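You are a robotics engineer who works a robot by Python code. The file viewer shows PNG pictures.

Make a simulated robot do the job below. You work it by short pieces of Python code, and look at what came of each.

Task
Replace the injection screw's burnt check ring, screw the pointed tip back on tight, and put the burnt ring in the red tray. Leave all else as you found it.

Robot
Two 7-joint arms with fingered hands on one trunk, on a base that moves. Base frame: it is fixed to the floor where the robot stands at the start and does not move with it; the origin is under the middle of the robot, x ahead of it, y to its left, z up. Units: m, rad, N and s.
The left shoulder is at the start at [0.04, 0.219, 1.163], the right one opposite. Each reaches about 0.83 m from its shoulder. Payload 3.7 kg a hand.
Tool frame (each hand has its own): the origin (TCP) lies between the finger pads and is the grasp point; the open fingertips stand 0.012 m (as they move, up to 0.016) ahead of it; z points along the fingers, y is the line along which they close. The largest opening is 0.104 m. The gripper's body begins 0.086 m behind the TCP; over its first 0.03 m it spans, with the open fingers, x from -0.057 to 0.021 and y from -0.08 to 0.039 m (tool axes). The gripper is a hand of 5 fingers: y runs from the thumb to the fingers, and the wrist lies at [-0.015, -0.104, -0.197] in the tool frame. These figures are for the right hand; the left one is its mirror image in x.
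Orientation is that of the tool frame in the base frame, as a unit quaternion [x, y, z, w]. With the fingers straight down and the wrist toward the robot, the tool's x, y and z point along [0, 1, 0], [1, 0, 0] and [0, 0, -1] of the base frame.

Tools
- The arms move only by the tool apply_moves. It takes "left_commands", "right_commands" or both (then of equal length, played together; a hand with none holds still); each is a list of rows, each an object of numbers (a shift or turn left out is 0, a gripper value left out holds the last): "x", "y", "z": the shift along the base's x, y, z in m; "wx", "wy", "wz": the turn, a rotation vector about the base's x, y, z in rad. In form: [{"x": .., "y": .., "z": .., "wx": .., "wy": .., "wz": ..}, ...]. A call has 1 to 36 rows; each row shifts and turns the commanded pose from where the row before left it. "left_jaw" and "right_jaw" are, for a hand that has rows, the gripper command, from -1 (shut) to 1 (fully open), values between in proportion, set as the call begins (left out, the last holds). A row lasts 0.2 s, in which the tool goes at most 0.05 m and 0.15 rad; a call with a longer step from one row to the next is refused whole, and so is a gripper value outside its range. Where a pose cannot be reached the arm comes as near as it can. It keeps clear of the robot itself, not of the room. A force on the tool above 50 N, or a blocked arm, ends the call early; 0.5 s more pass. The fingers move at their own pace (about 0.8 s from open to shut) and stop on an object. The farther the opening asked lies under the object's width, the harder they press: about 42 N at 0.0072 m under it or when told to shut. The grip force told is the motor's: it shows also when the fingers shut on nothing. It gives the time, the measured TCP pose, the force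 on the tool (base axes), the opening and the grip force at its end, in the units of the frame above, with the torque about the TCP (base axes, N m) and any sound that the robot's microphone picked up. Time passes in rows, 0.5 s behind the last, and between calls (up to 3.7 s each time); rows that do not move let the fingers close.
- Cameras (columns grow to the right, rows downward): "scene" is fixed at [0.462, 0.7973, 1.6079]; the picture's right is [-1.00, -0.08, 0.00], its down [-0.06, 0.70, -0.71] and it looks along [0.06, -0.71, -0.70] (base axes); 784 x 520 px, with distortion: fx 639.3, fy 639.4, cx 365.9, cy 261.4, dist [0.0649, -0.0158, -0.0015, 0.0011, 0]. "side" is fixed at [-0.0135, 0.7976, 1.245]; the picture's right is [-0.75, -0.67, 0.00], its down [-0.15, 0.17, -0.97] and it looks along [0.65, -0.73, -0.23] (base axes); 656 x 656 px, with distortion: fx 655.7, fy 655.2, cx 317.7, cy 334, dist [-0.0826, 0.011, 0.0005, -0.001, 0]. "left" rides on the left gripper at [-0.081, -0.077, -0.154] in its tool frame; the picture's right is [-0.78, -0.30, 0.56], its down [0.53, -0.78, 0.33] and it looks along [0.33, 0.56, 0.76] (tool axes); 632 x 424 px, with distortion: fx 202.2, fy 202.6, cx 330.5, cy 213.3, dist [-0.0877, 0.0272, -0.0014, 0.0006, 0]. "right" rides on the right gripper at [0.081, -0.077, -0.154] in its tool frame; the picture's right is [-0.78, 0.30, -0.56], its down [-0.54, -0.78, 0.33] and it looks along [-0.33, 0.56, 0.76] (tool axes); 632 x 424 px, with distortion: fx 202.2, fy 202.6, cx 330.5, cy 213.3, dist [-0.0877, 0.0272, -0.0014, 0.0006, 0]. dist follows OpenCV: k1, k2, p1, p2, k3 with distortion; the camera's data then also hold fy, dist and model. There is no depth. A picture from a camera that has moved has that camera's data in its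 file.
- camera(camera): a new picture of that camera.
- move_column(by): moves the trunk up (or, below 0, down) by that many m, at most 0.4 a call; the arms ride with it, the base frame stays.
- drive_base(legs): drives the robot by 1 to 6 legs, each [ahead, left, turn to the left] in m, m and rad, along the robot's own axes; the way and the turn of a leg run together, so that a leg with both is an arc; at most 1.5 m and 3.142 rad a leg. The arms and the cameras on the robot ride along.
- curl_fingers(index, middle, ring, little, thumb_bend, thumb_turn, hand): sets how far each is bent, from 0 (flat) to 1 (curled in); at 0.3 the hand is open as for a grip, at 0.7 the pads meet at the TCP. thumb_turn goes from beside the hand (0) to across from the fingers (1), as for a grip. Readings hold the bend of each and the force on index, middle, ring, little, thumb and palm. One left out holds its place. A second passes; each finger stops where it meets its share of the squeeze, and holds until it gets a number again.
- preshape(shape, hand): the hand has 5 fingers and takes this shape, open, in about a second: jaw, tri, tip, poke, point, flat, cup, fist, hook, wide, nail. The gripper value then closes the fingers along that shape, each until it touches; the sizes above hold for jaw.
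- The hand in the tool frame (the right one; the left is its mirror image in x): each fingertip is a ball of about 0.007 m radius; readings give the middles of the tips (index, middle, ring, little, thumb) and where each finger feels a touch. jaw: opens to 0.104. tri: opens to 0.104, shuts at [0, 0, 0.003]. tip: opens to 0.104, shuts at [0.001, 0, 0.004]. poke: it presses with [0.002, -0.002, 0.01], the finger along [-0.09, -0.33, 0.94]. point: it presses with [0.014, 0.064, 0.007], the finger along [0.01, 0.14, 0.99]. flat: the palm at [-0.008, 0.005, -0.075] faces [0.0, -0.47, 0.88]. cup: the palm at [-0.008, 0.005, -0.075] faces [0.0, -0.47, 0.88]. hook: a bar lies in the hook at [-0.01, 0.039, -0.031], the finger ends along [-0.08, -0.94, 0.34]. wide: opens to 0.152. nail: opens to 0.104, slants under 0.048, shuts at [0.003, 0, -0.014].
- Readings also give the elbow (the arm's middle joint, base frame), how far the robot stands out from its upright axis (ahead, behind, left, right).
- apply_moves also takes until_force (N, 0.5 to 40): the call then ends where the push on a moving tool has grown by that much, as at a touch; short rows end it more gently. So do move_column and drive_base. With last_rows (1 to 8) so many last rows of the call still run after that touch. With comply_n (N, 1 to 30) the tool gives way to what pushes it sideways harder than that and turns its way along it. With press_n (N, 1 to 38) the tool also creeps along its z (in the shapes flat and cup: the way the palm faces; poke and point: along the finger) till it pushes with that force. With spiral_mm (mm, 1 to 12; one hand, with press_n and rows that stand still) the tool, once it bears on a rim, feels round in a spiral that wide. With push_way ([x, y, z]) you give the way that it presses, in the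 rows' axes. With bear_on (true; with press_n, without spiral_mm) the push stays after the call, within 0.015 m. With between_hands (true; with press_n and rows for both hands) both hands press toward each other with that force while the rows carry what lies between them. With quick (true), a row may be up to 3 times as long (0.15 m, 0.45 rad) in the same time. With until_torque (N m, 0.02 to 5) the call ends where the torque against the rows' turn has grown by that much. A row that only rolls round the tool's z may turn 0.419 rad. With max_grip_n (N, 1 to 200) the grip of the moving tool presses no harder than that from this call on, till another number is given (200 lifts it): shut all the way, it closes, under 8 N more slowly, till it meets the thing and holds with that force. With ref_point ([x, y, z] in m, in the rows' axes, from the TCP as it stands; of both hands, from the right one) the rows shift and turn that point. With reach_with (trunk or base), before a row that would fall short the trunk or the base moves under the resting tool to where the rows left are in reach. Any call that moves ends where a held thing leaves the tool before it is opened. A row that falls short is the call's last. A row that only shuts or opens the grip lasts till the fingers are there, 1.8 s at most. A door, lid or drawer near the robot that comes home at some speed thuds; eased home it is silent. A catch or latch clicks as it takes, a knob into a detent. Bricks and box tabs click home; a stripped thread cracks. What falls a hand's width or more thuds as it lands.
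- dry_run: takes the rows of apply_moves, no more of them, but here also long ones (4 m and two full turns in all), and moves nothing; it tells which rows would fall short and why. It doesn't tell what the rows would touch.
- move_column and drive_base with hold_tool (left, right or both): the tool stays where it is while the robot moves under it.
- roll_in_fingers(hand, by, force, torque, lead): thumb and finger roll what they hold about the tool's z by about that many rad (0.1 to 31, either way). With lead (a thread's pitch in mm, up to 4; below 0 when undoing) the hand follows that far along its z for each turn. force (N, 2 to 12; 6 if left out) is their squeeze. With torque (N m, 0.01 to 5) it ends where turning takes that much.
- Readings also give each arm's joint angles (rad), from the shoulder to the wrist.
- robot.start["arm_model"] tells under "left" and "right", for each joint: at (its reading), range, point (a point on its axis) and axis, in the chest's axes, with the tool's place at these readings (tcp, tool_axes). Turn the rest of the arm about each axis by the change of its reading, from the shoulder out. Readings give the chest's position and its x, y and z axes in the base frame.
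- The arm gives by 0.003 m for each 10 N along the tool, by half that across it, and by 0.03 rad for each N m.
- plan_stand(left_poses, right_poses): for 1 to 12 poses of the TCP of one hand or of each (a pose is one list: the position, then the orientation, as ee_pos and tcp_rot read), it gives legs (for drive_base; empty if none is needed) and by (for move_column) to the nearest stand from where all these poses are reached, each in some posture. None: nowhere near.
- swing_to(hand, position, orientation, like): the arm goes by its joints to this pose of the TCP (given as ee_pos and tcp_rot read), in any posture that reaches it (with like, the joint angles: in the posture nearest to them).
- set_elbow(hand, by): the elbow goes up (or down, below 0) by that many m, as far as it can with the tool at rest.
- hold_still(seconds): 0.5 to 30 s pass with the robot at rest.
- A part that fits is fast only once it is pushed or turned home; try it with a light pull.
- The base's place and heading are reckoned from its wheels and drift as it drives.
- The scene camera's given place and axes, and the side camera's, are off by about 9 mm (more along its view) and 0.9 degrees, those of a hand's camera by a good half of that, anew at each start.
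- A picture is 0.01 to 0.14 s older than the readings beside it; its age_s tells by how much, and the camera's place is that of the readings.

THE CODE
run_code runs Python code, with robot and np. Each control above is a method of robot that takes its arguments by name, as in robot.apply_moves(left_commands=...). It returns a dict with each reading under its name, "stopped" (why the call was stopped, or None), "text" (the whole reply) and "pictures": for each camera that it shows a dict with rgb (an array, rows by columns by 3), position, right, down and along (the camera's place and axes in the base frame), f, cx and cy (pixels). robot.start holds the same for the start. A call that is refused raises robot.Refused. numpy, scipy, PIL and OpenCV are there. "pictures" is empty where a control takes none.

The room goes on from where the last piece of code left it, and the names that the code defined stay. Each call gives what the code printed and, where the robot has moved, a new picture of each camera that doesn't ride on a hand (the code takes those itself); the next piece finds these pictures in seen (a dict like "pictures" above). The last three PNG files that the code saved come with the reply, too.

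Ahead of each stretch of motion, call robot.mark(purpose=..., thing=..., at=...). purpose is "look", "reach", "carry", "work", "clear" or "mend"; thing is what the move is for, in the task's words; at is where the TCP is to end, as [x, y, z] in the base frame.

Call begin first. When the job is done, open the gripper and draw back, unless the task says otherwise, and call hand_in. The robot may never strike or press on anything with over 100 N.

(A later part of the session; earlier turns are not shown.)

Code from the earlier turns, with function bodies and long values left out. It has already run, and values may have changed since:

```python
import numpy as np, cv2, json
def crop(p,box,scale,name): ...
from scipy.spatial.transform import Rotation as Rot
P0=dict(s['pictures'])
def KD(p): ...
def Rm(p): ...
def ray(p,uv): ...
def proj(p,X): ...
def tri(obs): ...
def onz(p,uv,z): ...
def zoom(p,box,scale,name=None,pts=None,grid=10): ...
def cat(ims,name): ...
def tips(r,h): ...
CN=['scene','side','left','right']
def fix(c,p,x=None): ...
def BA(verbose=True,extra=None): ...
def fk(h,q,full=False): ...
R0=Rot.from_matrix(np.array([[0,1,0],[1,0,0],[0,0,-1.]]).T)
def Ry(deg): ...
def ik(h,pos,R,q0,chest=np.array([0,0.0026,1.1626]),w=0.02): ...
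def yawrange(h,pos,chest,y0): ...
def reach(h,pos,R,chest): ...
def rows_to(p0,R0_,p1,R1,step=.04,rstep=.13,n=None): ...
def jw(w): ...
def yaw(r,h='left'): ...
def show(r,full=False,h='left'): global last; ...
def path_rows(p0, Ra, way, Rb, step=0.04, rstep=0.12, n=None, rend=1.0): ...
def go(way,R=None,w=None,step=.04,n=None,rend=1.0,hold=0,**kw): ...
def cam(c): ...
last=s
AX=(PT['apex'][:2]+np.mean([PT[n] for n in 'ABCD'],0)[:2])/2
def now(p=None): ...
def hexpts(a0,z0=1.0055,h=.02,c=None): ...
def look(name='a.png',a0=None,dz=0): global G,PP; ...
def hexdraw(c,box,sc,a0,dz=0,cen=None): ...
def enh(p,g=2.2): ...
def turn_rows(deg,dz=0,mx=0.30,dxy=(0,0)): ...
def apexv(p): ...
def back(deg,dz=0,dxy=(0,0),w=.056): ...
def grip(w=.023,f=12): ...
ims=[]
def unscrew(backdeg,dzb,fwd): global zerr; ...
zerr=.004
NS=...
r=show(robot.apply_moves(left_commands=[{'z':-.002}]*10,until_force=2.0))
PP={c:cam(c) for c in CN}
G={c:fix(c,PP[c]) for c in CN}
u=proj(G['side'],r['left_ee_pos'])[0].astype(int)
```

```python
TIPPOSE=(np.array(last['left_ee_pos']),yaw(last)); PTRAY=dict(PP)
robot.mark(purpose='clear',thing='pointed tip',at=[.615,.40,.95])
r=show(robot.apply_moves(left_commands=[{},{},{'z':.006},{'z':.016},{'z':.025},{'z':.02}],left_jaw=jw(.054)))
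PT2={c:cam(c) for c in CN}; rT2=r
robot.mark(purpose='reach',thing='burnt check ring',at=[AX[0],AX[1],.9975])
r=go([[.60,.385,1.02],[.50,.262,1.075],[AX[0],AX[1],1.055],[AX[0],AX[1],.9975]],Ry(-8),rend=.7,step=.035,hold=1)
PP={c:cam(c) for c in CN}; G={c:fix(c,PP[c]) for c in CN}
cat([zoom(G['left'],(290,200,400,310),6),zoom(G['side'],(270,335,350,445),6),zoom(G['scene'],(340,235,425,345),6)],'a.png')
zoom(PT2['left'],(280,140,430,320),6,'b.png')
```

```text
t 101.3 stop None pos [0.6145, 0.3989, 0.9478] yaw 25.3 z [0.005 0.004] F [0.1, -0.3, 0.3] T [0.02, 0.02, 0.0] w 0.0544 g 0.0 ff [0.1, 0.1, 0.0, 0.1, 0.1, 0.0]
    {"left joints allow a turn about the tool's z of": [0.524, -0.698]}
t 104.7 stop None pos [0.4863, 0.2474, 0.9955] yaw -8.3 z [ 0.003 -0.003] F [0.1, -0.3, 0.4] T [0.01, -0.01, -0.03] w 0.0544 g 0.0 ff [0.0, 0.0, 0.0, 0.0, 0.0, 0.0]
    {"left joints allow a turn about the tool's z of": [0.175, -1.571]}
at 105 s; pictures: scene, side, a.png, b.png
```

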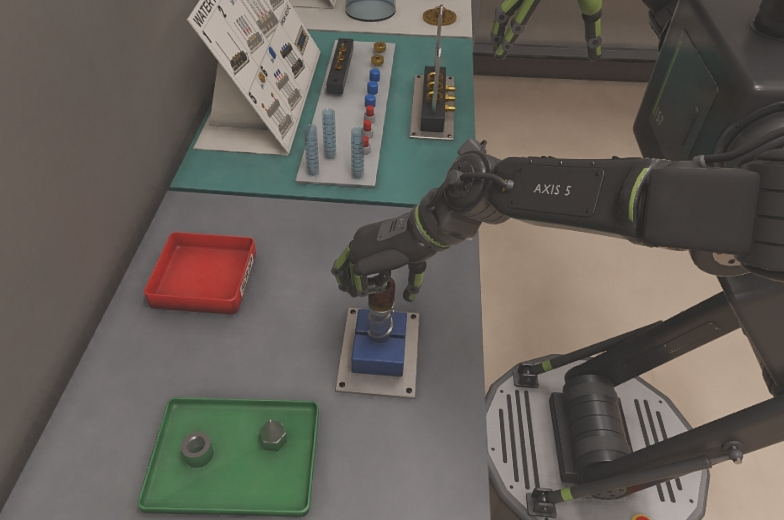

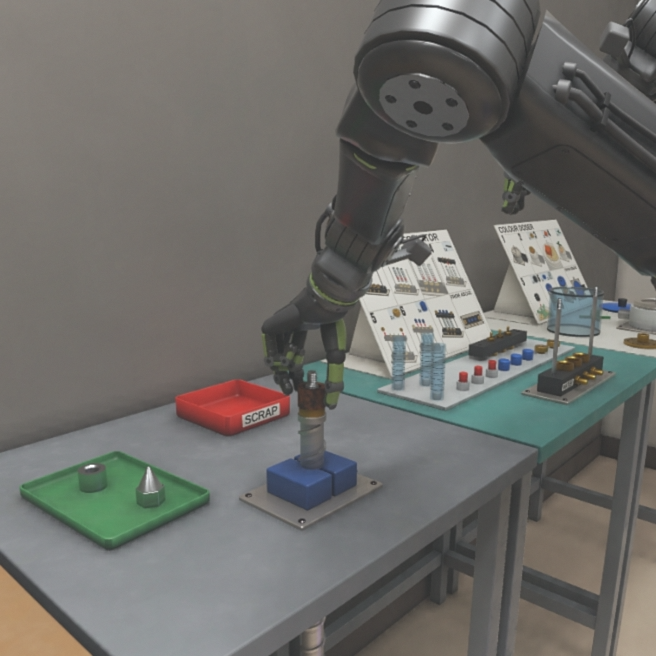

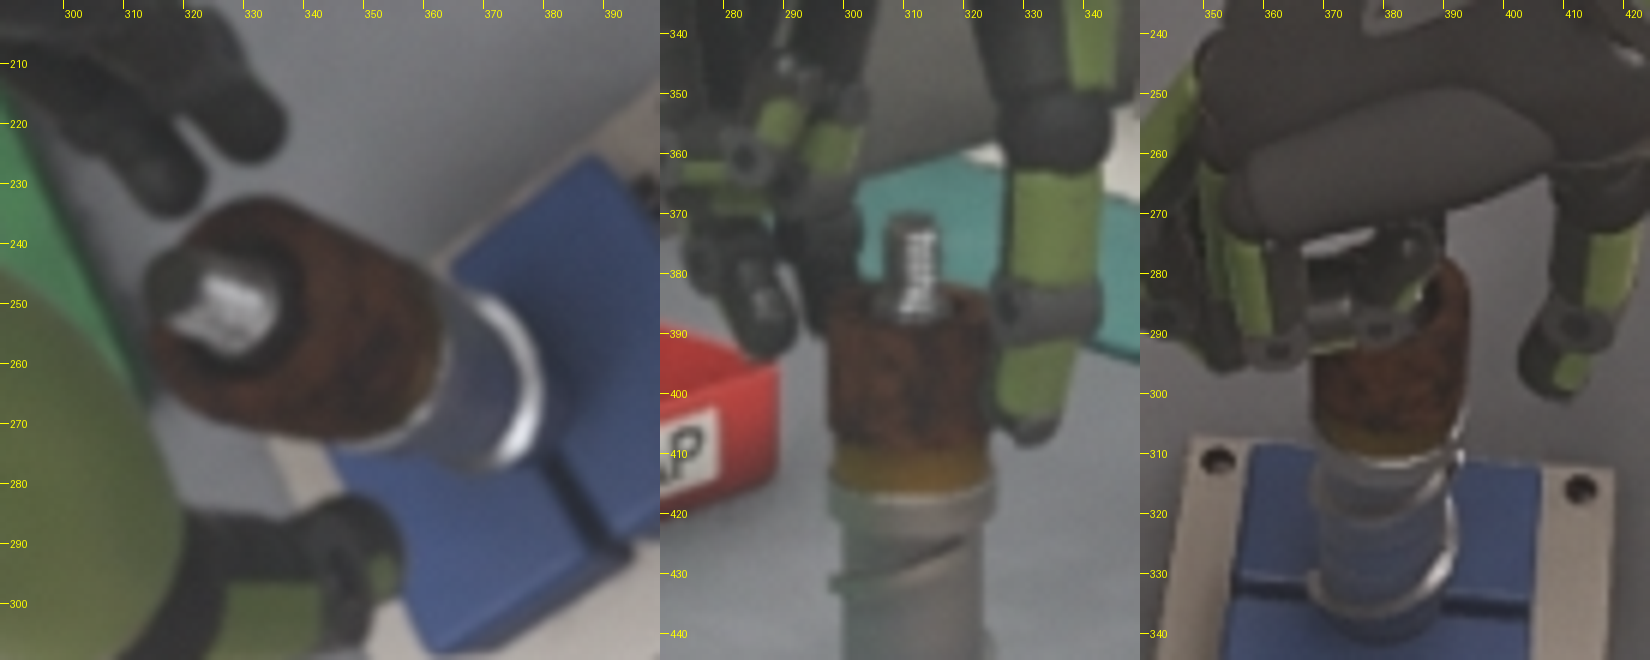

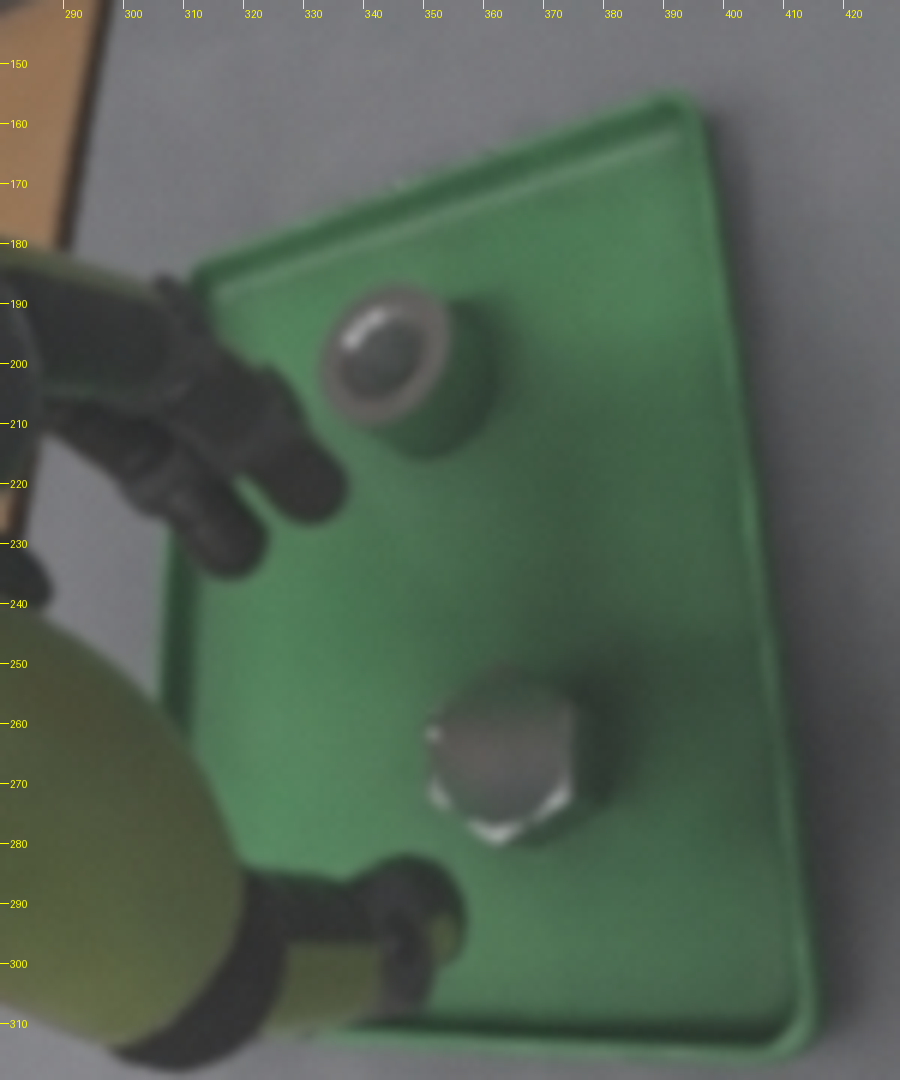

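```python
r=grip(.026,10); print(r['left_fingertips']); rRing=r; PRING={c:cam(c) for c in CN}
robot.mark(purpose='carry',thing='burnt check ring',at=[AX[0],AX[1],1.058])
r=show(robot.apply_moves(left_commands=[{'z':d} for d in (.003,.005,.007,.008,.008,.008,.008,.008,.007)],until_force=8))
print(r['left_fingertips'])
PP={c:cam(c) for c in CN}; G={c:fix(c,PP[c]) for c in CN}; PPOST=dict(PP)
cat([zoom(G['left'],(290,200,410,320),7),zoom(G['side'],(275,305,350,435),7,grid=5),zoom(G['scene'],(345,215,425,335),7)],'a.png')
Fs=fix('scene',P0['scene']);Fd=fix('side',P0['side'])
for a,b in zip([(174,233),(256,237),(240,300),(144,293)],[(237,380),(290,394),(229,416),(176,399)]): print(tri([(Fs,np.array(a)),(Fd,np.array(b))]))
def Rt(y,t): return Rot.from_euler('z',y,degrees=True)*Rot.from_euler('y',-t,degrees=True)*R0
p0=np.array(last['left_ee_pos']);Ra=Rot.from_quat(last['left_tcp_rot'])
for t,y,tl in (([.745,.14,.881],-8,0),([.755,.135,.884],-8,6),([.765,.13,.885],-8,10),([.765,.13,.885],-8,14)):
    print(t,tl,robot.dry_run(left_commands=rows_to(p0,Ra,t,Rt(y,tl),n=4))['text'][:200].split('\n')[0])
```

```text
t 106.0 stop None pos [0.4866, 0.2474, 0.9955] yaw -8.3 z [ 0.003 -0.003] F [0.2, 1.1, -1.1] T [-0.02, -0.02, 0.0] w 0.0291 g 10.1 ff [4.9, 3.5, 0.0, 0.0, 8.2, 0.0]
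    {'left_mean force': [-0.25, 0.22, 0.07], 'left_touch': [[-0.0074, 0.0172, 0.0042], [0.0065, 0.0143, 0.0026], None, None, [-0.0008, -0.0159, 0.0032]], 'right_mean force': [0.07, 0.11, 0.22], "left joints allow a turn about the tool's z of": [0.175, -1.571]}
[[-0.008, 0.0225, 0.0031], [0.0091, 0.0198, 0.0031], [0.0245, -0.0074, -0.0608], [0.0361, -0.008, -0.067], [-0.0003, -0.0218, 0.0031]]
t 109.0 stop None pos [0.4867, 0.2478, 1.0582] yaw -8.3 z [ 0.003 -0.003] F [-1.4, -0.8, -1.7] T [-0.05, -0.03, 0.01] w 0.029 g 9.9 ff [5.0, 3.3, 0.0, 0.0, 8.3, 0.1]
    {'left_touch': [[-0.0077, 0.0171, 0.0043], [0.0073, 0.015, 0.0028], None, None, [-0.0008, -0.0166, 0.0024]], "left joints allow a turn about the tool's z of": [2.269, -1.571]}
[[-0.008, 0.0225, 0.0031], [0.0091, 0.0198, 0.0031], [0.0266, -0.0039, -0.0661], [0.0368, -0.0052, -0.0701], [-0.0003, -0.0218, 0.0031]]
(array([0.83366458, 0.06399987, 0.89618634]), [array([-0.1,  0.3]), array([ 0.2, -0.2])])
(array([0.69819668, 0.06702868, 0.90131989]), [array([-0.2,  0.4]), array([ 0.4, -0.3])])
(array([0.69401624, 0.20197933, 0.90106992]), [array([-0.2,  0.3]), array([ 0.3, -0.2])])
(array([0.84193125, 0.19126717, 0.89067474]), [array([-0.1,  0.1]), array([ 0.1, -0.1])])
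[0.745, 0.14, 0.881] 0 left hand would fall short: row 3, 4 (row 3: joint 1, 2 at its end (1 is at the shoulder); short by 0.077 m and 0.0 rad; another posture of the arm reaches the last pose; with reach_with the robot loo
[0.755, 0.135, 0.884] 6 left hand would fall short: row 3, 4 (row 3: joint 1, 2 at its end (1 is at the shoulder); short by 0.077 m and 0.017 rad; another posture of the arm reaches the last pose; with reach_with the robot l
[0.765, 0.13, 0.885] 10 left hand would fall short: row 3, 4 (row 3: joint 1, 2 at its end (1 is at the shoulder); short by 0.08 m and 0.035 rad; another posture of the arm reaches the last pose; with reach_with the robot lo
[0.765, 0.13, 0.885] 14 left hand would fall short: row 3, 4 (row 3: joint 1, 2 at its end (1 is at the shoulder); short by 0.076 m and 0.052 rad; another posture of the arm reaches the last pose; with reach_with the robot l
at 109 s; pictures: scene, side, a.png
```

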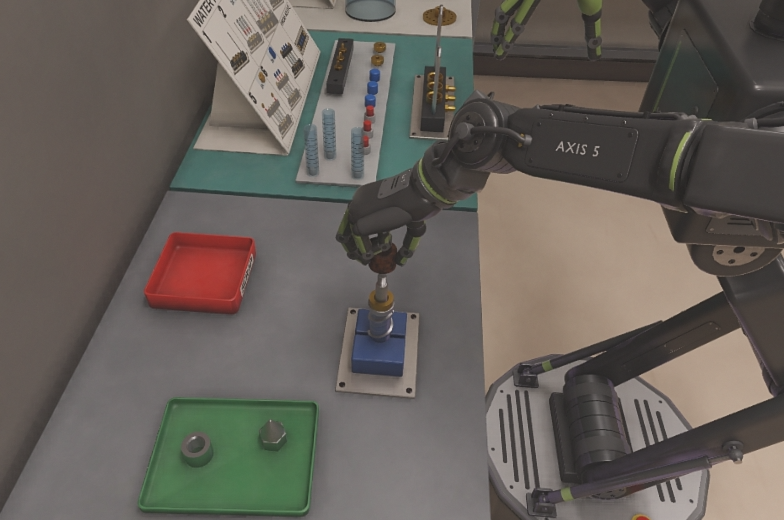

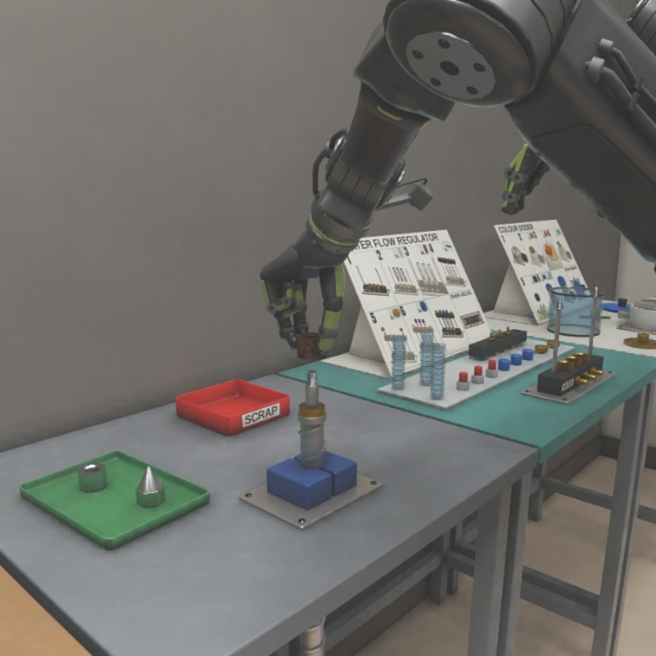

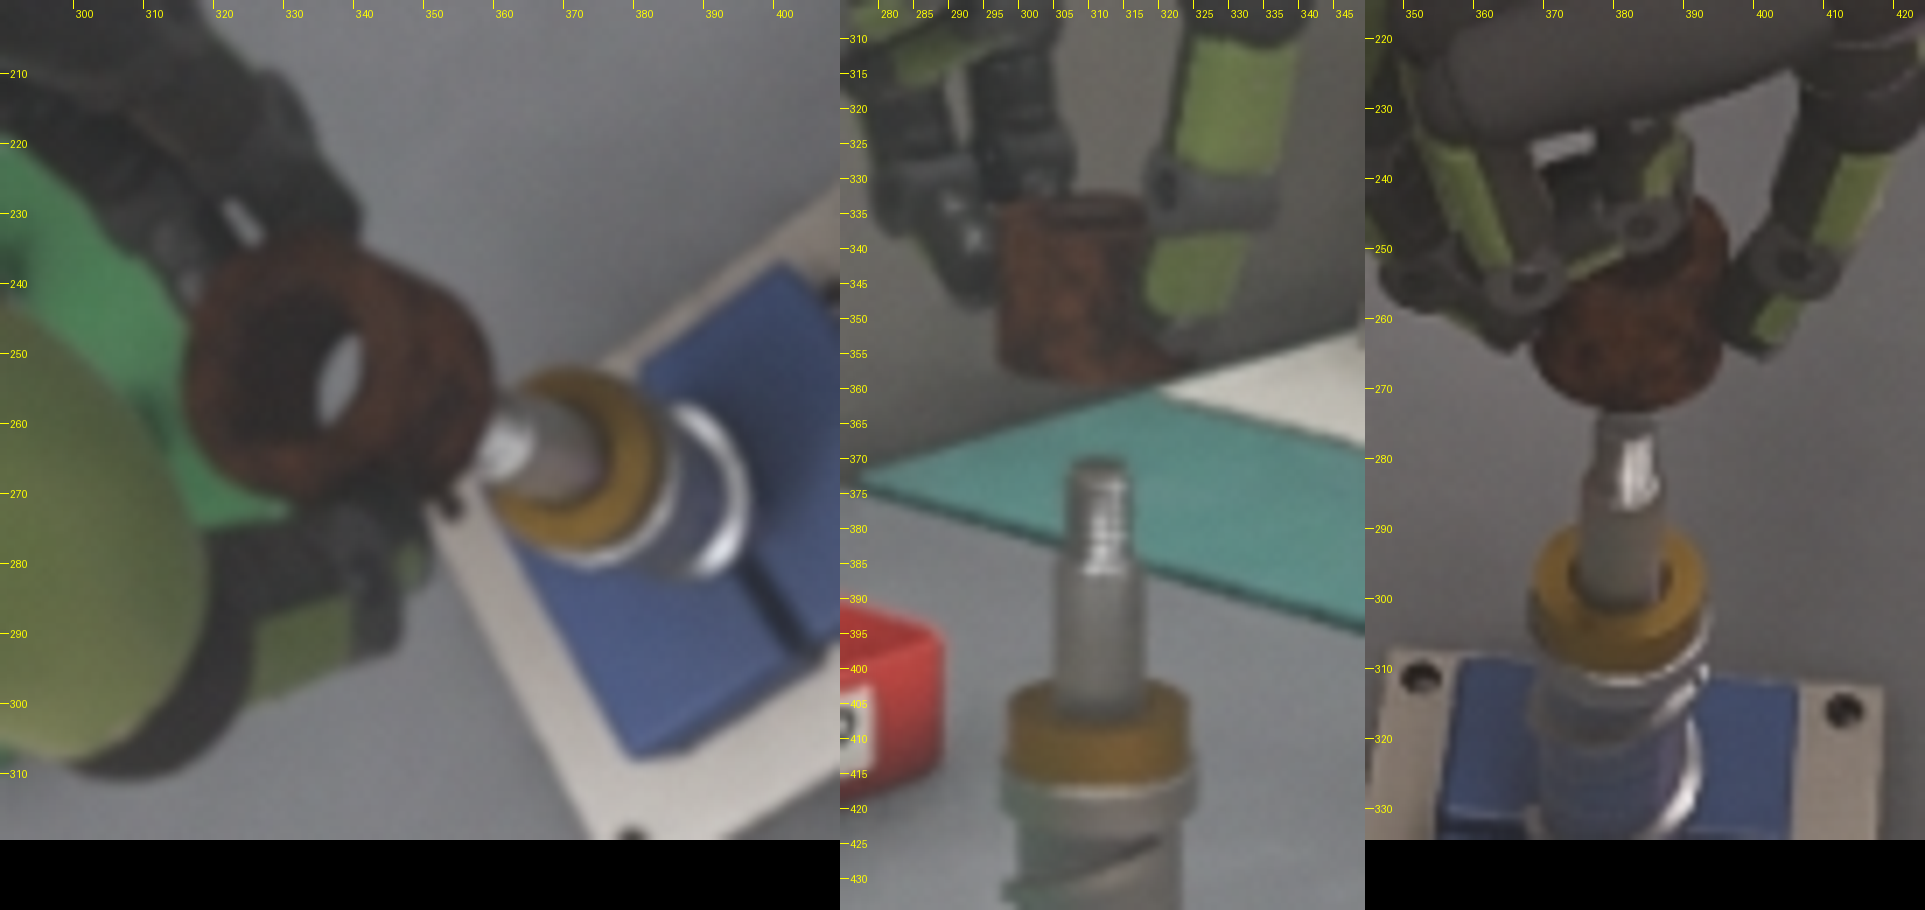

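```python
q0=np.array(last['left_joint angles']); ch=np.array(last['chest position']); print(q0,ch)
print(fk('left',q0)[0]+ch)
p0=np.array(last['left_ee_pos']);Ra=Rot.from_quat(last['left_tcp_rot'])
print(robot.dry_run(left_commands=rows_to(p0,Ra,[.699,.4276,.88],Ry(10),n=4))['text'][:300])
def seg_d(P,a,b):
    t=np.clip((P-a)@(b-a)/((b-a)@(b-a)),0,1); return np.linalg.norm(P-(a+t[:,None]*(b-a)),axis=1)
for tgt in ([.72,.15,1.06],[.62,.22,1.08],[.56,.32,1.08]):
  for seed in ([1.2,.4,-.8,1.,1.3,-1.2,.5],[1.6,.4,-1.5,1.,1.8,-1.2,.5],[.8,.5,-.3,1.,1.,-1.2,.5],[1.9,.4,-2.2,1.,2.2,-.9,.5]):
    q,e1,e2=ik('left',np.array(tgt),Ry(-8),np.array(seed),ch)
    Q=[q0+(q-q0)*t for t in np.linspace(0,1,21)]
    P=np.array([fk('left',x)[0]+ch for x in Q]); tilt=max(np.degrees(np.arccos(-fk('left',x)[1][2,2])) for x in Q)
    print(tgt,q.round(2),round(e1,4),'dev',seg_d(P,P[0],P[-1]).max().round(3),'zmin',P[:,2].min().round(3),'zmax',P[:,2].max().round(3),'tilt',round(tilt),P[[4,8,12,16]].round(2).tolist())
```

```text
[-0.539  2.281  0.555  2.018  1.56  -0.745  0.899] [0.0019 0.0012 1.1675]
[0.4875168  0.24535841 1.06151621]
left hand would fall short: row 4 (row 4: joint 1, 2 at its end (1 is at the shoulder); short by 0.068 m and 0.052 rad; another posture of the arm reaches the last pose; with reach_with the robot looks for a place from which the rows are in reach)
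left fingertips at the last pose, as now bent (base 
code30:12: RuntimeWarning: invalid value encountered in arccos
  P=np.array([fk('left',x)[0]+ch for x in Q]); tilt=max(np.degrees(np.arccos(-fk('left',x)[1][2,2])) for x in Q)
[0.72, 0.15, 1.06] [ 1.55  0.24 -1.05  0.72  0.99 -1.26  0.27] 0.0 dev 0.327 zmin 0.922 zmax 1.118 tilt 27 [[0.51, 0.47, 1.12], [0.51, 0.57, 1.03], [0.58, 0.49, 0.93], [0.67, 0.31, 0.94]]
[0.72, 0.15, 1.06] [ 1.75  0.28 -1.66  0.72  1.51 -1.06  0.35] 0.0 dev 0.294 zmin 0.892 zmax 1.096 tilt 36 [[0.5, 0.47, 1.09], [0.5, 0.53, 0.98], [0.58, 0.41, 0.9], [0.66, 0.25, 0.92]]
[0.72, 0.15, 1.06] [ 1.46  0.16 -0.68  0.72  0.67 -1.37  0.18] 0.0 dev 0.355 zmin 0.935 zmax 1.136 tilt 22 [[0.52, 0.48, 1.14], [0.51, 0.6, 1.06], [0.58, 0.53, 0.95], [0.68, 0.35, 0.95]]
[0.72, 0.15, 1.06] [ 1.93  0.21 -2.24  0.72  2.07 -0.86  0.29] 0.0 dev 0.266 zmin 0.853 zmax 1.08 tilt 49 [[0.48, 0.46, 1.05], [0.49, 0.47, 0.93], [0.56, 0.32, 0.85], [0.64, 0.19, 0.89]]
[0.62, 0.22, 1.08] [ 1.42  0.64 -0.94  1.41  1.03 -1.5   0.46] 0.0 dev 0.254 zmin 1.001 zmax 1.106 tilt 17 [[0.49, 0.42, 1.11], [0.48, 0.5, 1.07], [0.51, 0.46, 1.01], [0.58, 0.35, 1.01]]
[0.62, 0.22, 1.08] [ 1.8   0.74 -1.58  1.41  1.37 -1.19  0.58] 0.0 dev 0.234 zmin 0.992 zmax 1.097 tilt 26 [[0.48, 0.42, 1.1], [0.47, 0.48, 1.05], [0.52, 0.41, 1.0], [0.58, 0.3, 1.01]]
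[0.62, 0.22, 1.08] [ 1.25  0.5  -0.6   1.41  0.79 -1.67  0.33] 0.0 dev 0.269 zmin 1.001 zmax 1.112 tilt 13 [[0.49, 0.42, 1.11], [0.48, 0.51, 1.08], [0.51, 0.48, 1.01], [0.58, 0.37, 1.01]]
[0.62, 0.22, 1.08] [ 2.25  0.59 -2.35  1.41  1.85 -0.78  0.56] 0.0 dev 0.203 zmin 0.966 zmax 1.084 tilt 42 [[0.47, 0.42, 1.07], [0.48, 0.43, 1.0], [0.53, 0.3, 0.97], [0.57, 0.19, 0.99]]
[0.56, 0.32, 1.08] [ 1.29  0.95 -0.8   1.62  1.16 -1.51  0.36] 0.0 dev 0.192 zmin 1.04 zmax 1.11 tilt 10 [[0.48, 0.4, 1.11], [0.46, 0.48, 1.09], [0.47, 0.48, 1.05], [0.52, 0.41, 1.04]]
[0.56, 0.32, 1.08] [ 1.77  1.06 -1.49  1.62  1.41 -1.23  0.44] 0.0 dev 0.191 zmin 1.028 zmax 1.104 tilt 17 [[0.48, 0.41, 1.1], [0.45, 0.48, 1.08], [0.48, 0.45, 1.04], [0.52, 0.38, 1.03]]
[0.56, 0.32, 1.08] [ 1.11  0.78 -0.44  1.62  0.96 -1.71  0.25] 0.0 dev 0.2 zmin 1.042 zmax 1.115 tilt 9 [[0.49, 0.4, 1.11], [0.47, 0.48, 1.1], [0.47, 0.49, 1.06], [0.52, 0.42, 1.04]]
[0.56, 0.32, 1.08] [ 2.36  0.95 -2.34  1.62  1.73 -0.87  0.44] 0.0 dev 0.178 zmin 0.998 zmax 1.093 tilt 30 [[0.47, 0.42, 1.09], [0.45, 0.45, 1.04], [0.49, 0.38, 1.0], [0.53, 0.3, 1.01]]
at 109 s; pictures: scene, side
```

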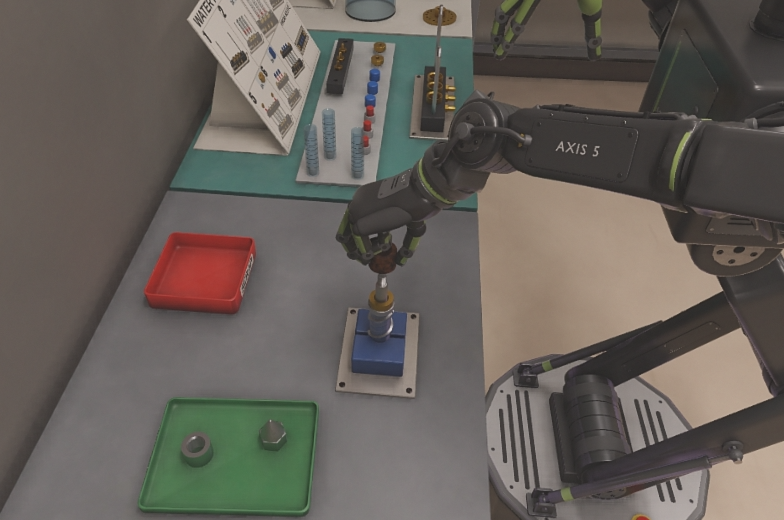

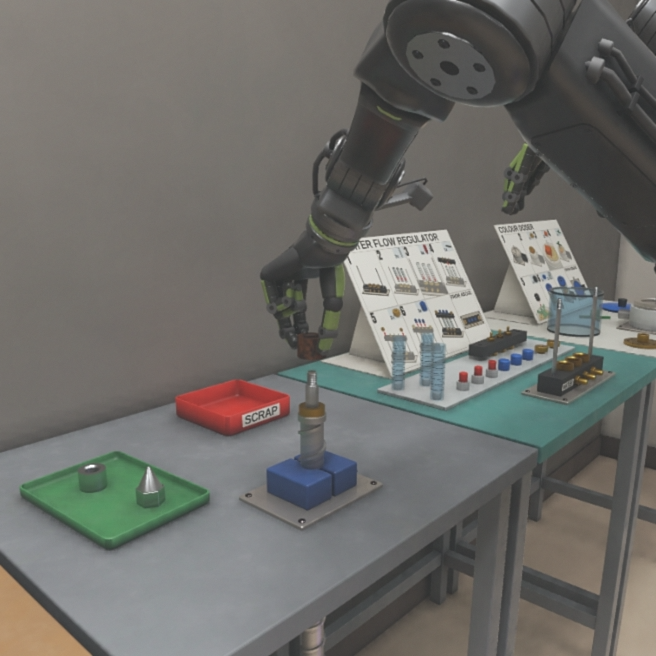

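```python
robot.mark(purpose='carry',thing='burnt check ring',at=[.755,.135,.884])
tgt=np.array([.565,.325,1.085])
q,e1,e2=ik('left',tgt,Ry(-8),np.array([1.4,.95,-.95,1.62,1.2,-1.45,.38]),ch)
Q=[q0+(q-q0)*t for t in np.linspace(0,1,21)]; P=np.array([fk('left',x)[0]+ch for x in Q]); print(q.round(2),seg_d(P,P[0],P[-1]).max(),P[:,2].min())
try:
    r=show(robot.swing_to(hand='left',position=tgt.tolist(),orientation=Ry(-8).as_quat().tolist(),like=q.tolist()))
    print(r['left_joint angles'],r['left_fingertips'],r['chest position'])
    p0=np.array(last['left_ee_pos']);Ra=Rot.from_quat(last['left_tcp_rot'])
    for t,y,tl in (([.745,.14,.881],-8,0),([.755,.135,.884],-8,6),([.765,.13,.885],-8,10),([.765,.13,.885],-8,14)):
        print(t,tl,robot.dry_run(left_commands=rows_to(p0,Ra,t,Rt(y,tl),n=4))['text'][:200].split('\n')[0])
    PP={c:cam(c) for c in CN}; zoom(PP['left'],(250,120,470,320),4,'a.png')
except robot.Refused as e: print('refused',e)
```

```text
[ 1.4   0.98 -0.94  1.58  1.23 -1.45  0.36] 0.19345585718127295 1.0412619511852348
refused it found no way there; nothing moved
at 109 s; pictures: scene, side
```

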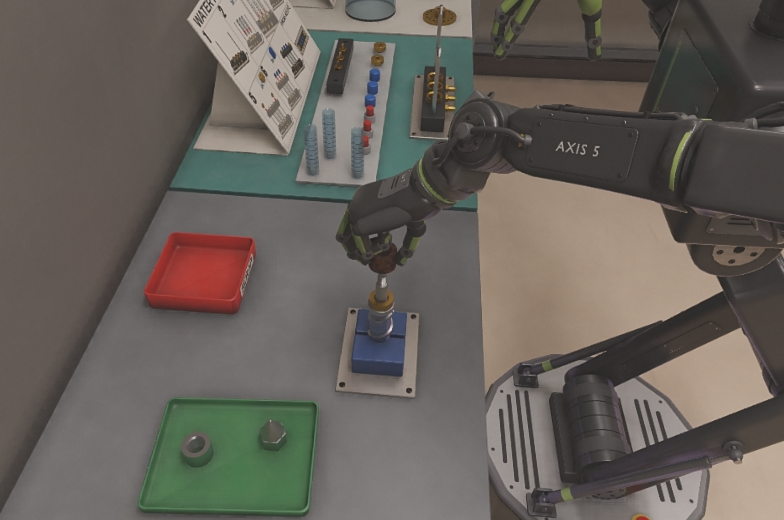

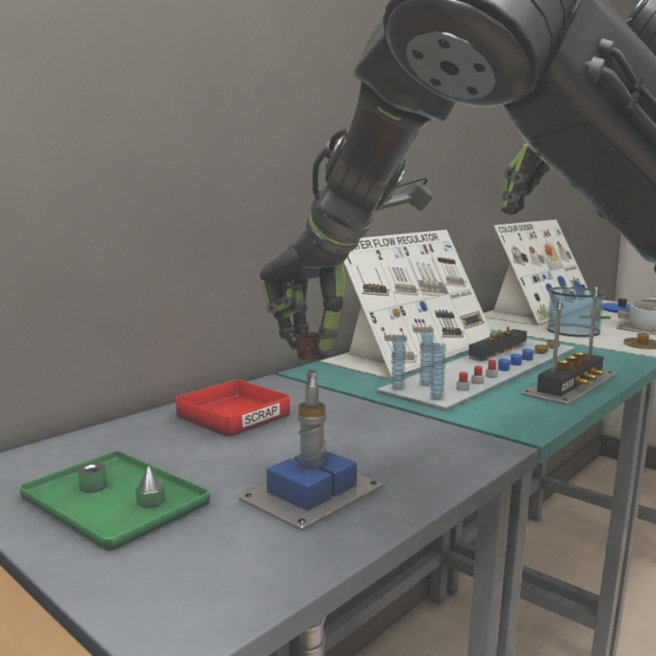

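```python
done=False
for tgt in ([.57,.35,1.09],[.56,.38,1.10],[.53,.40,1.10],[.50,.42,1.10]):
    tgt=np.array(tgt)
    q,e1,e2=ik('left',tgt,Ry(-8),np.array([1.4,1.05,-.95,1.62,1.2,-1.45,.38]),ch)
    Q=[q0+(q-q0)*t for t in np.linspace(0,1,21)]; P=np.array([fk('left',x)[0]+ch for x in Q]); print(tgt,q.round(2),seg_d(P,P[0],P[-1]).max().round(3),P[:,2].min().round(3))
    try:
        r=show(robot.swing_to(hand='left',position=tgt.tolist(),orientation=Ry(-8).as_quat().tolist(),like=q.tolist())); done=True; break
    except robot.Refused as e: print('refused',e)
if done:
    print(r['left_joint angles'],r['left_fingertips'],r['chest position'])
    p0=np.array(last['left_ee_pos']);Ra=Rot.from_quat(last['left_tcp_rot'])
    for t,y,tl in (([.745,.14,.881],-8,0),([.755,.135,.884],-8,6),([.765,.13,.885],-8,10),([.765,.13,.885],-8,14)):
        print(t,tl,robot.dry_run(left_commands=rows_to(p0,Ra,t,Rt(y,tl),n=4))['text'][:200].split('\n')[0])
    PP={c:cam(c) for c in CN}; zoom(PP['left'],(250,120,470,320),4,'a.png')
```

```text
[0.57 0.35 1.09] [ 1.41  1.   -0.94  1.51  1.26 -1.44  0.28] 0.186 1.046
refused it found no way there; nothing moved
[0.56 0.38 1.1 ] [ 1.42  1.05 -0.92  1.49  1.3  -1.45  0.21] 0.164 1.059
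refused it found no way there; nothing moved
[0.53 0.4  1.1 ] [ 1.39  1.16 -0.89  1.57  1.35 -1.45  0.2 ] 0.129 1.062
refused it found no way there; nothing moved
[0.5  0.42 1.1 ] [ 1.36  1.28 -0.88  1.65  1.42 -1.43  0.18] 0.097 1.062
refused it found no way there; nothing moved
at 109 s; pictures: scene, side
```

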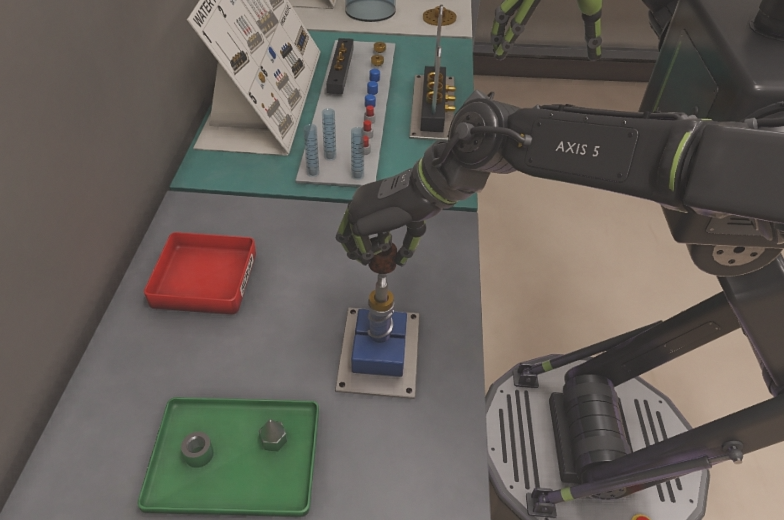

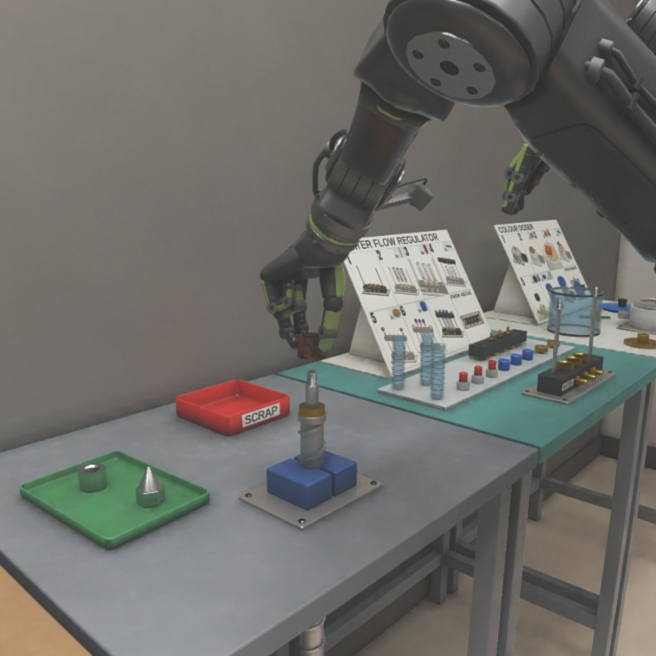

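```python
import itertools,time
p0=np.array(last['left_ee_pos']);Ra=Rot.from_quat(last['left_tcp_rot'])
t0=time.time()
res=[]
for x,y,z in [(.42,.36,1.06),(.42,.42,1.06),(.36,.42,1.06),(.42,.42,1.0),(.36,.36,1.06),(.36,.42,1.0),(.42,.48,1.06),(.36,.48,1.06),(.42,.48,.98),(.30,.42,1.10),(.30,.35,1.06),(.42,.36,1.0)]:
    w=np.array([x,y,z])
    rows=rows_to(p0,Ra,w,Ry(-8),step=.045)+rows_to(w,Ry(-8),[.65,.30,1.03],Ry(-8),step=.045)+rows_to([.65,.30,1.03],Ry(-8),[.755,.135,.93],Rt(-8,8),step=.045)
    tx=robot.dry_run(left_commands=rows)['text'].split('\n')[0]
    print(w,len(rows),tx[:170])
print(time.time()-t0)
```

```text
[0.42 0.36 1.06] 14 left hand would fall short: row 11, 12, 13, 14 (row 11: joint 1, 2 at its end (1 is at the shoulder); short by 0.035 m and 0.017 rad; another posture of the arm reaches t
[0.42 0.42 1.06] 16 left hand would fall short: row 13, 14, 15, 16 (row 13: joint 1, 2 at its end (1 is at the shoulder); short by 0.034 m and 0.017 rad; another posture of the arm reaches t
[0.36 0.42 1.06] 18 left hand would fall short: row 15, 16, 17, 18 (row 15: joint 1, 2 at its end (1 is at the shoulder); short by 0.033 m and 0.017 rad; another posture of the arm reaches t
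[0.42 0.42 1.  ] 16 left hand would fall short: row 13, 14, 15, 16 (row 13: joint 1, 2 at its end (1 is at the shoulder); short by 0.034 m and 0.017 rad; another posture of the arm reaches t
[0.36 0.36 1.06] 16 left hand would fall short: row 13, 14, 15, 16 (row 13: joint 1, 2 at its end (1 is at the shoulder); short by 0.034 m and 0.017 rad; another posture of the arm reaches t
[0.36 0.42 1.  ] 18 every row is in reach
[0.42 0.48 1.06] 18 every row is in reach
[0.36 0.48 1.06] 19 every row is in reach
[0.42 0.48 0.98] 18 every row is in reach
[0.3  0.42 1.1 ] 20 left hand would fall short: row 17, 18, 19, 20 (row 17: joint 1, 2 at its end (1 is at the shoulder); short by 0.027 m and 0.017 rad; another posture of the arm reaches t
[0.3  0.35 1.06] 18 every row is in reach
[0.42 0.36 1.  ] 15 left hand would fall short: row 12, 13, 14, 15 (row 12: joint 1, 2 at its end (1 is at the shoulder); short by 0.033 m and 0.017 rad; another posture of the arm reaches t
8.112093925476074
at 109 s; pictures: scene, side
```

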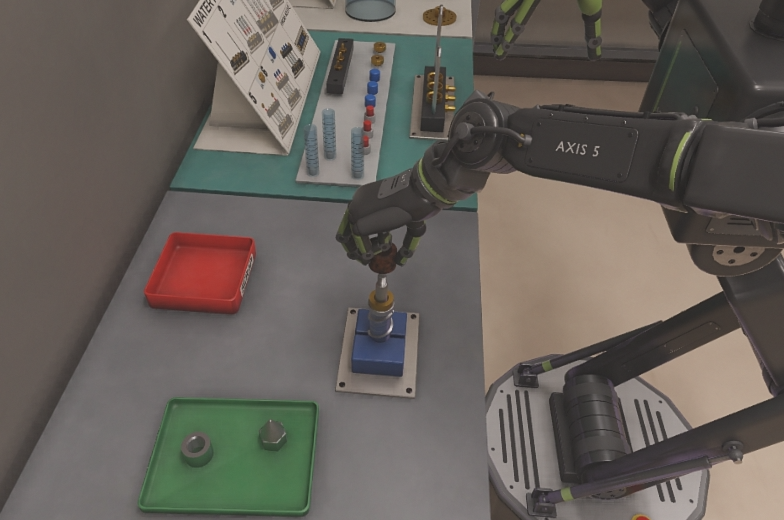

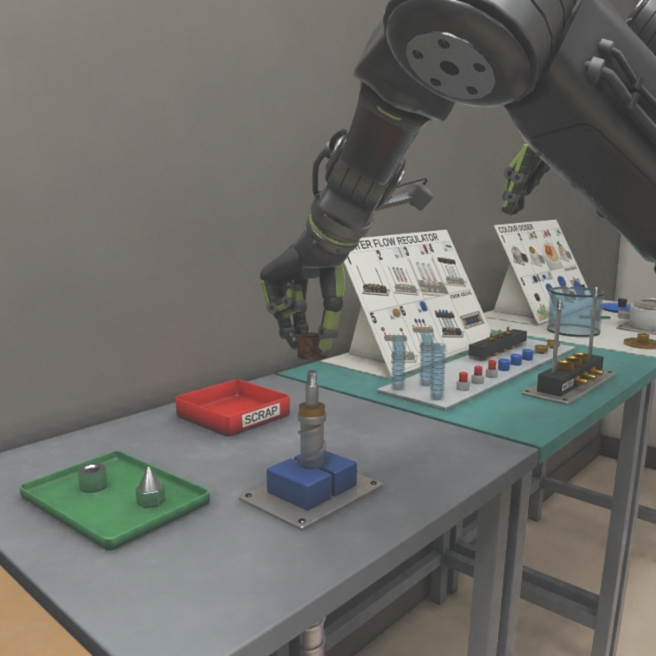

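```python
def second(p,R): return path_rows(p,R,[[.62,.37,1.03],[.745,.15,.99],[.757,.135,.93]],Rt(-8,8))
ok=[]
for w in [(.42,.47,1.02),(.41,.46,1.02),(.40,.47,1.01),(.43,.48,1.03),(.42,.48,1.06),(.40,.45,1.02)]:
    a=path_rows(p0,Ra,[[.47,.31,1.062],w],Ry(-8),step=.045)
    rows=a+second(np.array(w),Ry(-8))
    tx=robot.dry_run(left_commands=rows[:36])['text'].split('\n')[0]; print(w,len(rows),tx[:120])
    if tx.startswith('every'): ok.append((w,a))
if len(ok)>=3:
    w,a=ok[1]
    r=show(robot.apply_moves(left_commands=a)); print(r['left_joint angles'],r['left_elbow'])
    print(robot.dry_run(left_commands=second(np.array(r['left_ee_pos']),Rot.from_quat(r['left_tcp_rot'])))['text'].split('\n')[0])
```

```text
(0.42, 0.47, 1.02) 28 every row is in reach
(0.41, 0.46, 1.02) 29 every row is in reach
(0.4, 0.47, 1.01) 30 every row is in reach
(0.43, 0.48, 1.03) 29 every row is in reach
(0.42, 0.48, 1.06) 30 left hand would fall short: row 23, 24, 25, 26, 27, 28, 29 (row 23: joint 1, 2 at its end (1 is at the shoulder); short 
(0.4, 0.45, 1.02) 29 every row is in reach
t 111.1 stop None pos [0.4097, 0.4605, 1.0201] yaw -7.9 z [ 0.001 -0.004] F [-0.2, -0.2, -1.9] T [-0.01, -0.01, -0.03] w 0.0288 g 10.2 ff [5.1, 3.2, 0.1, 0.0, 8.2, 0.0]
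    {'left_touch': [[-0.0081, 0.0167, 0.0031], [0.0066, 0.0155, 0.0032], None, None, [-0.0008, -0.0162, 0.0035]], "left joints allow a turn about the tool's z of": [0.698, -3.316]}
[-0.08, 1.274, 0.522, 1.925, 1.365, -1.428, 0.077] [0.0522, 0.5263, 1.0822]
every row is in reach
at 111 s; pictures: scene, side
```

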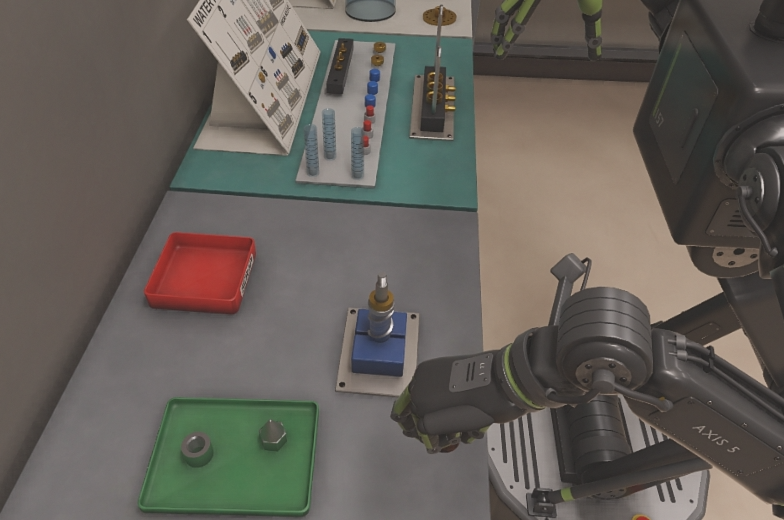

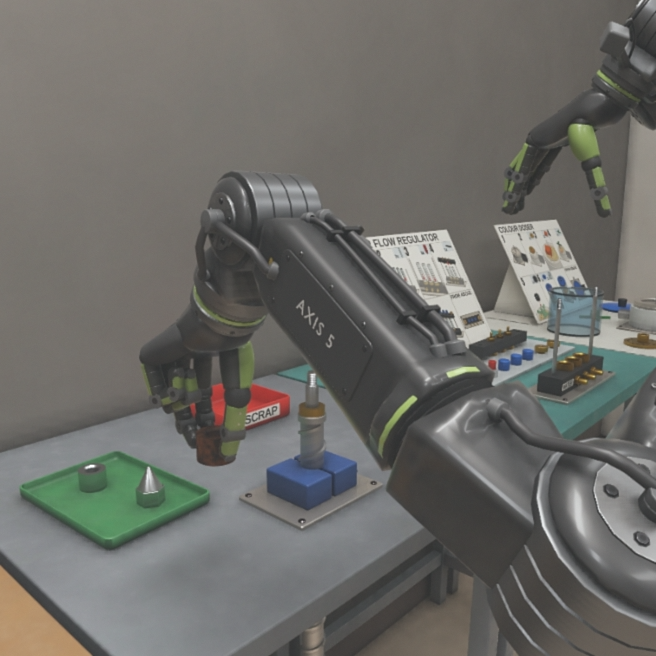

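```python
STUD=np.array([AX[0],AX[1],1.022])
def armpts(q,ch):
    t,R,P,A=fk('left',q,True); return P+ch
def clear(q,ch,pt=STUD):
    P=armpts(q,ch)
    f=seg_d(pt[None],P[4]-(P[5]-P[4])*.3,P[5])[0]; e=np.linalg.norm(P[3]-pt); w=seg_d(pt[None],P[5],P[6])[0]
    return round(f,3),round(e,3),round(w,3)
q1=np.array(last['left_joint angles']); ch=np.array(last['chest position'])
PP={c:cam(c) for c in CN}; G={c:fix(c,PP[c]) for c in CN}
P=armpts(q1,ch); line=[P[4]+(P[5]-P[4])*t for t in np.linspace(-.3,1,14)]
pts=np.vstack([line,P[3],P[6]])
zoom(G['side'],(0,100,656,656),2,'a.png',pts=proj(G['side'],pts),grid=50)
print(P.round(3))
for t,y,tl in (([.748,.125,.881],-8,0),([.752,.125,.883],0,5),([.755,.115,.884],0,8),([.755,.11,.884],10,10),([.757,.135,.884],-8,8)):
    for seed in ([1.2,.3,-.3,.6,.5,-1.3,.3],[1.4,.3,-1.,.6,1.,-1.2,.3],[1.6,.3,-1.6,.6,1.5,-1.1,.3],[1.7,.3,-2.2,.6,2.1,-1,.3]):
        q,e1,e2=ik('left',np.array(t),Rt(y,tl),np.array(seed),ch)
        print(t,y,tl,q.round(2),round(e1,4),clear(q,ch),armpts(q,ch)[3].round(2))
```

```text
[[0.041 0.151 1.165]
 [0.041 0.219 1.165]
 [0.038 0.311 1.138]
 [0.051 0.526 1.081]
 [0.137 0.526 1.124]
 [0.307 0.488 1.22 ]
 [0.34  0.483 1.176]]
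[0.748, 0.125, 0.881] -8 0 [ 1.36 -0.08 -0.43  0.15  0.4  -0.84  0.  ] 0.001 (np.float64(0.096), np.float64(0.174), np.float64(0.189)) [0.35 0.19 1.12]
[0.748, 0.125, 0.881] -8 0 [ 1.39 -0.04 -1.03  0.15  0.97 -0.8   0.05] 0.001 (np.float64(0.096), np.float64(0.174), np.float64(0.189)) [0.35 0.19 1.12]
[0.748, 0.125, 0.881] -8 0 [ 1.43 -0.03 -1.58  0.15  1.51 -0.76  0.07] 0.001 (np.float64(0.1), np.float64(0.174), np.float64(0.189)) [0.35 0.19 1.12]
[0.748, 0.125, 0.881] -8 0 [ 1.46 -0.05 -2.16  0.15  2.1  -0.72  0.05] 0.001 (np.float64(0.106), np.float64(0.175), np.float64(0.189)) [0.35 0.19 1.12]
[0.752, 0.125, 0.883] 0 5 [ 1.22 -0.02 -0.52  0.47  0.27 -0.92  0.31] 0.0 (np.float64(0.078), np.float64(0.157), np.float64(0.186)) [0.34 0.2  1.07]
[0.752, 0.125, 0.883] 0 5 [ 1.32  0.07 -1.13  0.47  0.77 -0.85  0.47] 0.0 (np.float64(0.076), np.float64(0.155), np.float64(0.186)) [0.35 0.22 1.09]
[0.752, 0.125, 0.883] 0 5 [ 1.44  0.09 -1.71  0.46  1.28 -0.73  0.58] 0.0 (np.float64(0.092), np.float64(0.166), np.float64(0.186)) [0.36 0.23 1.12]
[0.752, 0.125, 0.883] 0 5 [ 1.57  0.03 -2.34  0.46  1.9  -0.58  0.57] 0.0 (np.float64(0.115), np.float64(0.184), np.float64(0.186)) [0.36 0.21 1.15]
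[0.755, 0.115, 0.884] 0 8 [ 1.18 -0.02 -0.54  0.54  0.23 -0.9   0.36] 0.0 (np.float64(0.079), np.float64(0.157), np.float64(0.185)) [0.34 0.2  1.06]
[0.755, 0.115, 0.884] 0 8 [ 1.29  0.08 -1.14  0.54  0.7  -0.83  0.56] 0.0 (np.float64(0.073), np.float64(0.153), np.float64(0.186)) [0.35 0.23 1.09]
[0.755, 0.115, 0.884] 0 8 [ 1.44  0.1  -1.73  0.54  1.17 -0.69  0.7 ] 0.0 (np.float64(0.09), np.float64(0.165), np.float64(0.186)) [0.36 0.23 1.12]
[0.755, 0.115, 0.884] 0 8 [ 1.59  0.02 -2.41  0.54  1.82 -0.51  0.72] 0.0 (np.float64(0.118), np.float64(0.189), np.float64(0.186)) [0.36 0.21 1.16]
[0.755, 0.11, 0.884] 10 10 [ 1.17 -0.05 -0.6   0.55  0.06 -0.95  0.66] 0.0 (np.float64(0.096), np.float64(0.162), np.float64(0.2)) [0.34 0.19 1.06]
[0.755, 0.11, 0.884] 10 10 [ 1.29  0.05 -1.19  0.55  0.53 -0.9   0.86] 0.0 (np.float64(0.086), np.float64(0.155), np.float64(0.2)) [0.35 0.22 1.09]
[0.755, 0.11, 0.884] 10 10 [ 1.45  0.06 -1.79  0.55  1.01 -0.78  1.03] 0.0 (np.float64(0.103), np.float64(0.167), np.float64(0.2)) [0.36 0.22 1.12]
[0.755, 0.11, 0.884] 10 10 [ 1.61 -0.05 -2.51  0.55  1.67 -0.58  1.1 ] 0.0001 (np.float64(0.135), np.float64(0.197), np.float64(0.2)) [0.36 0.19 1.16]
[0.757, 0.135, 0.884] -8 8 [ 1.18  0.03 -0.48  0.53  0.39 -0.87  0.09] 0.0 (np.float64(0.056), np.float64(0.153), np.float64(0.169)) [0.34 0.22 1.06]
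[0.757, 0.135, 0.884] -8 8 [ 1.28  0.14 -1.08  0.53  0.85 -0.77  0.27] 0.0 (np.float64(0.056), np.float64(0.153), np.float64(0.169)) [0.35 0.25 1.08]
[0.757, 0.135, 0.884] -8 8 [ 1.42  0.17 -1.66  0.53  1.33 -0.63  0.38] 0.0 (np.float64(0.075), np.float64(0.164), np.float64(0.169)) [0.35 0.25 1.12]
[0.757, 0.135, 0.884] -8 8 [ 1.56  0.11 -2.27  0.53  1.93 -0.47  0.36] 0.0 (np.float64(0.098), np.float64(0.182), np.float64(0.169)) [0.36 0.24 1.15]
at 111 s; pictures: a.png
```

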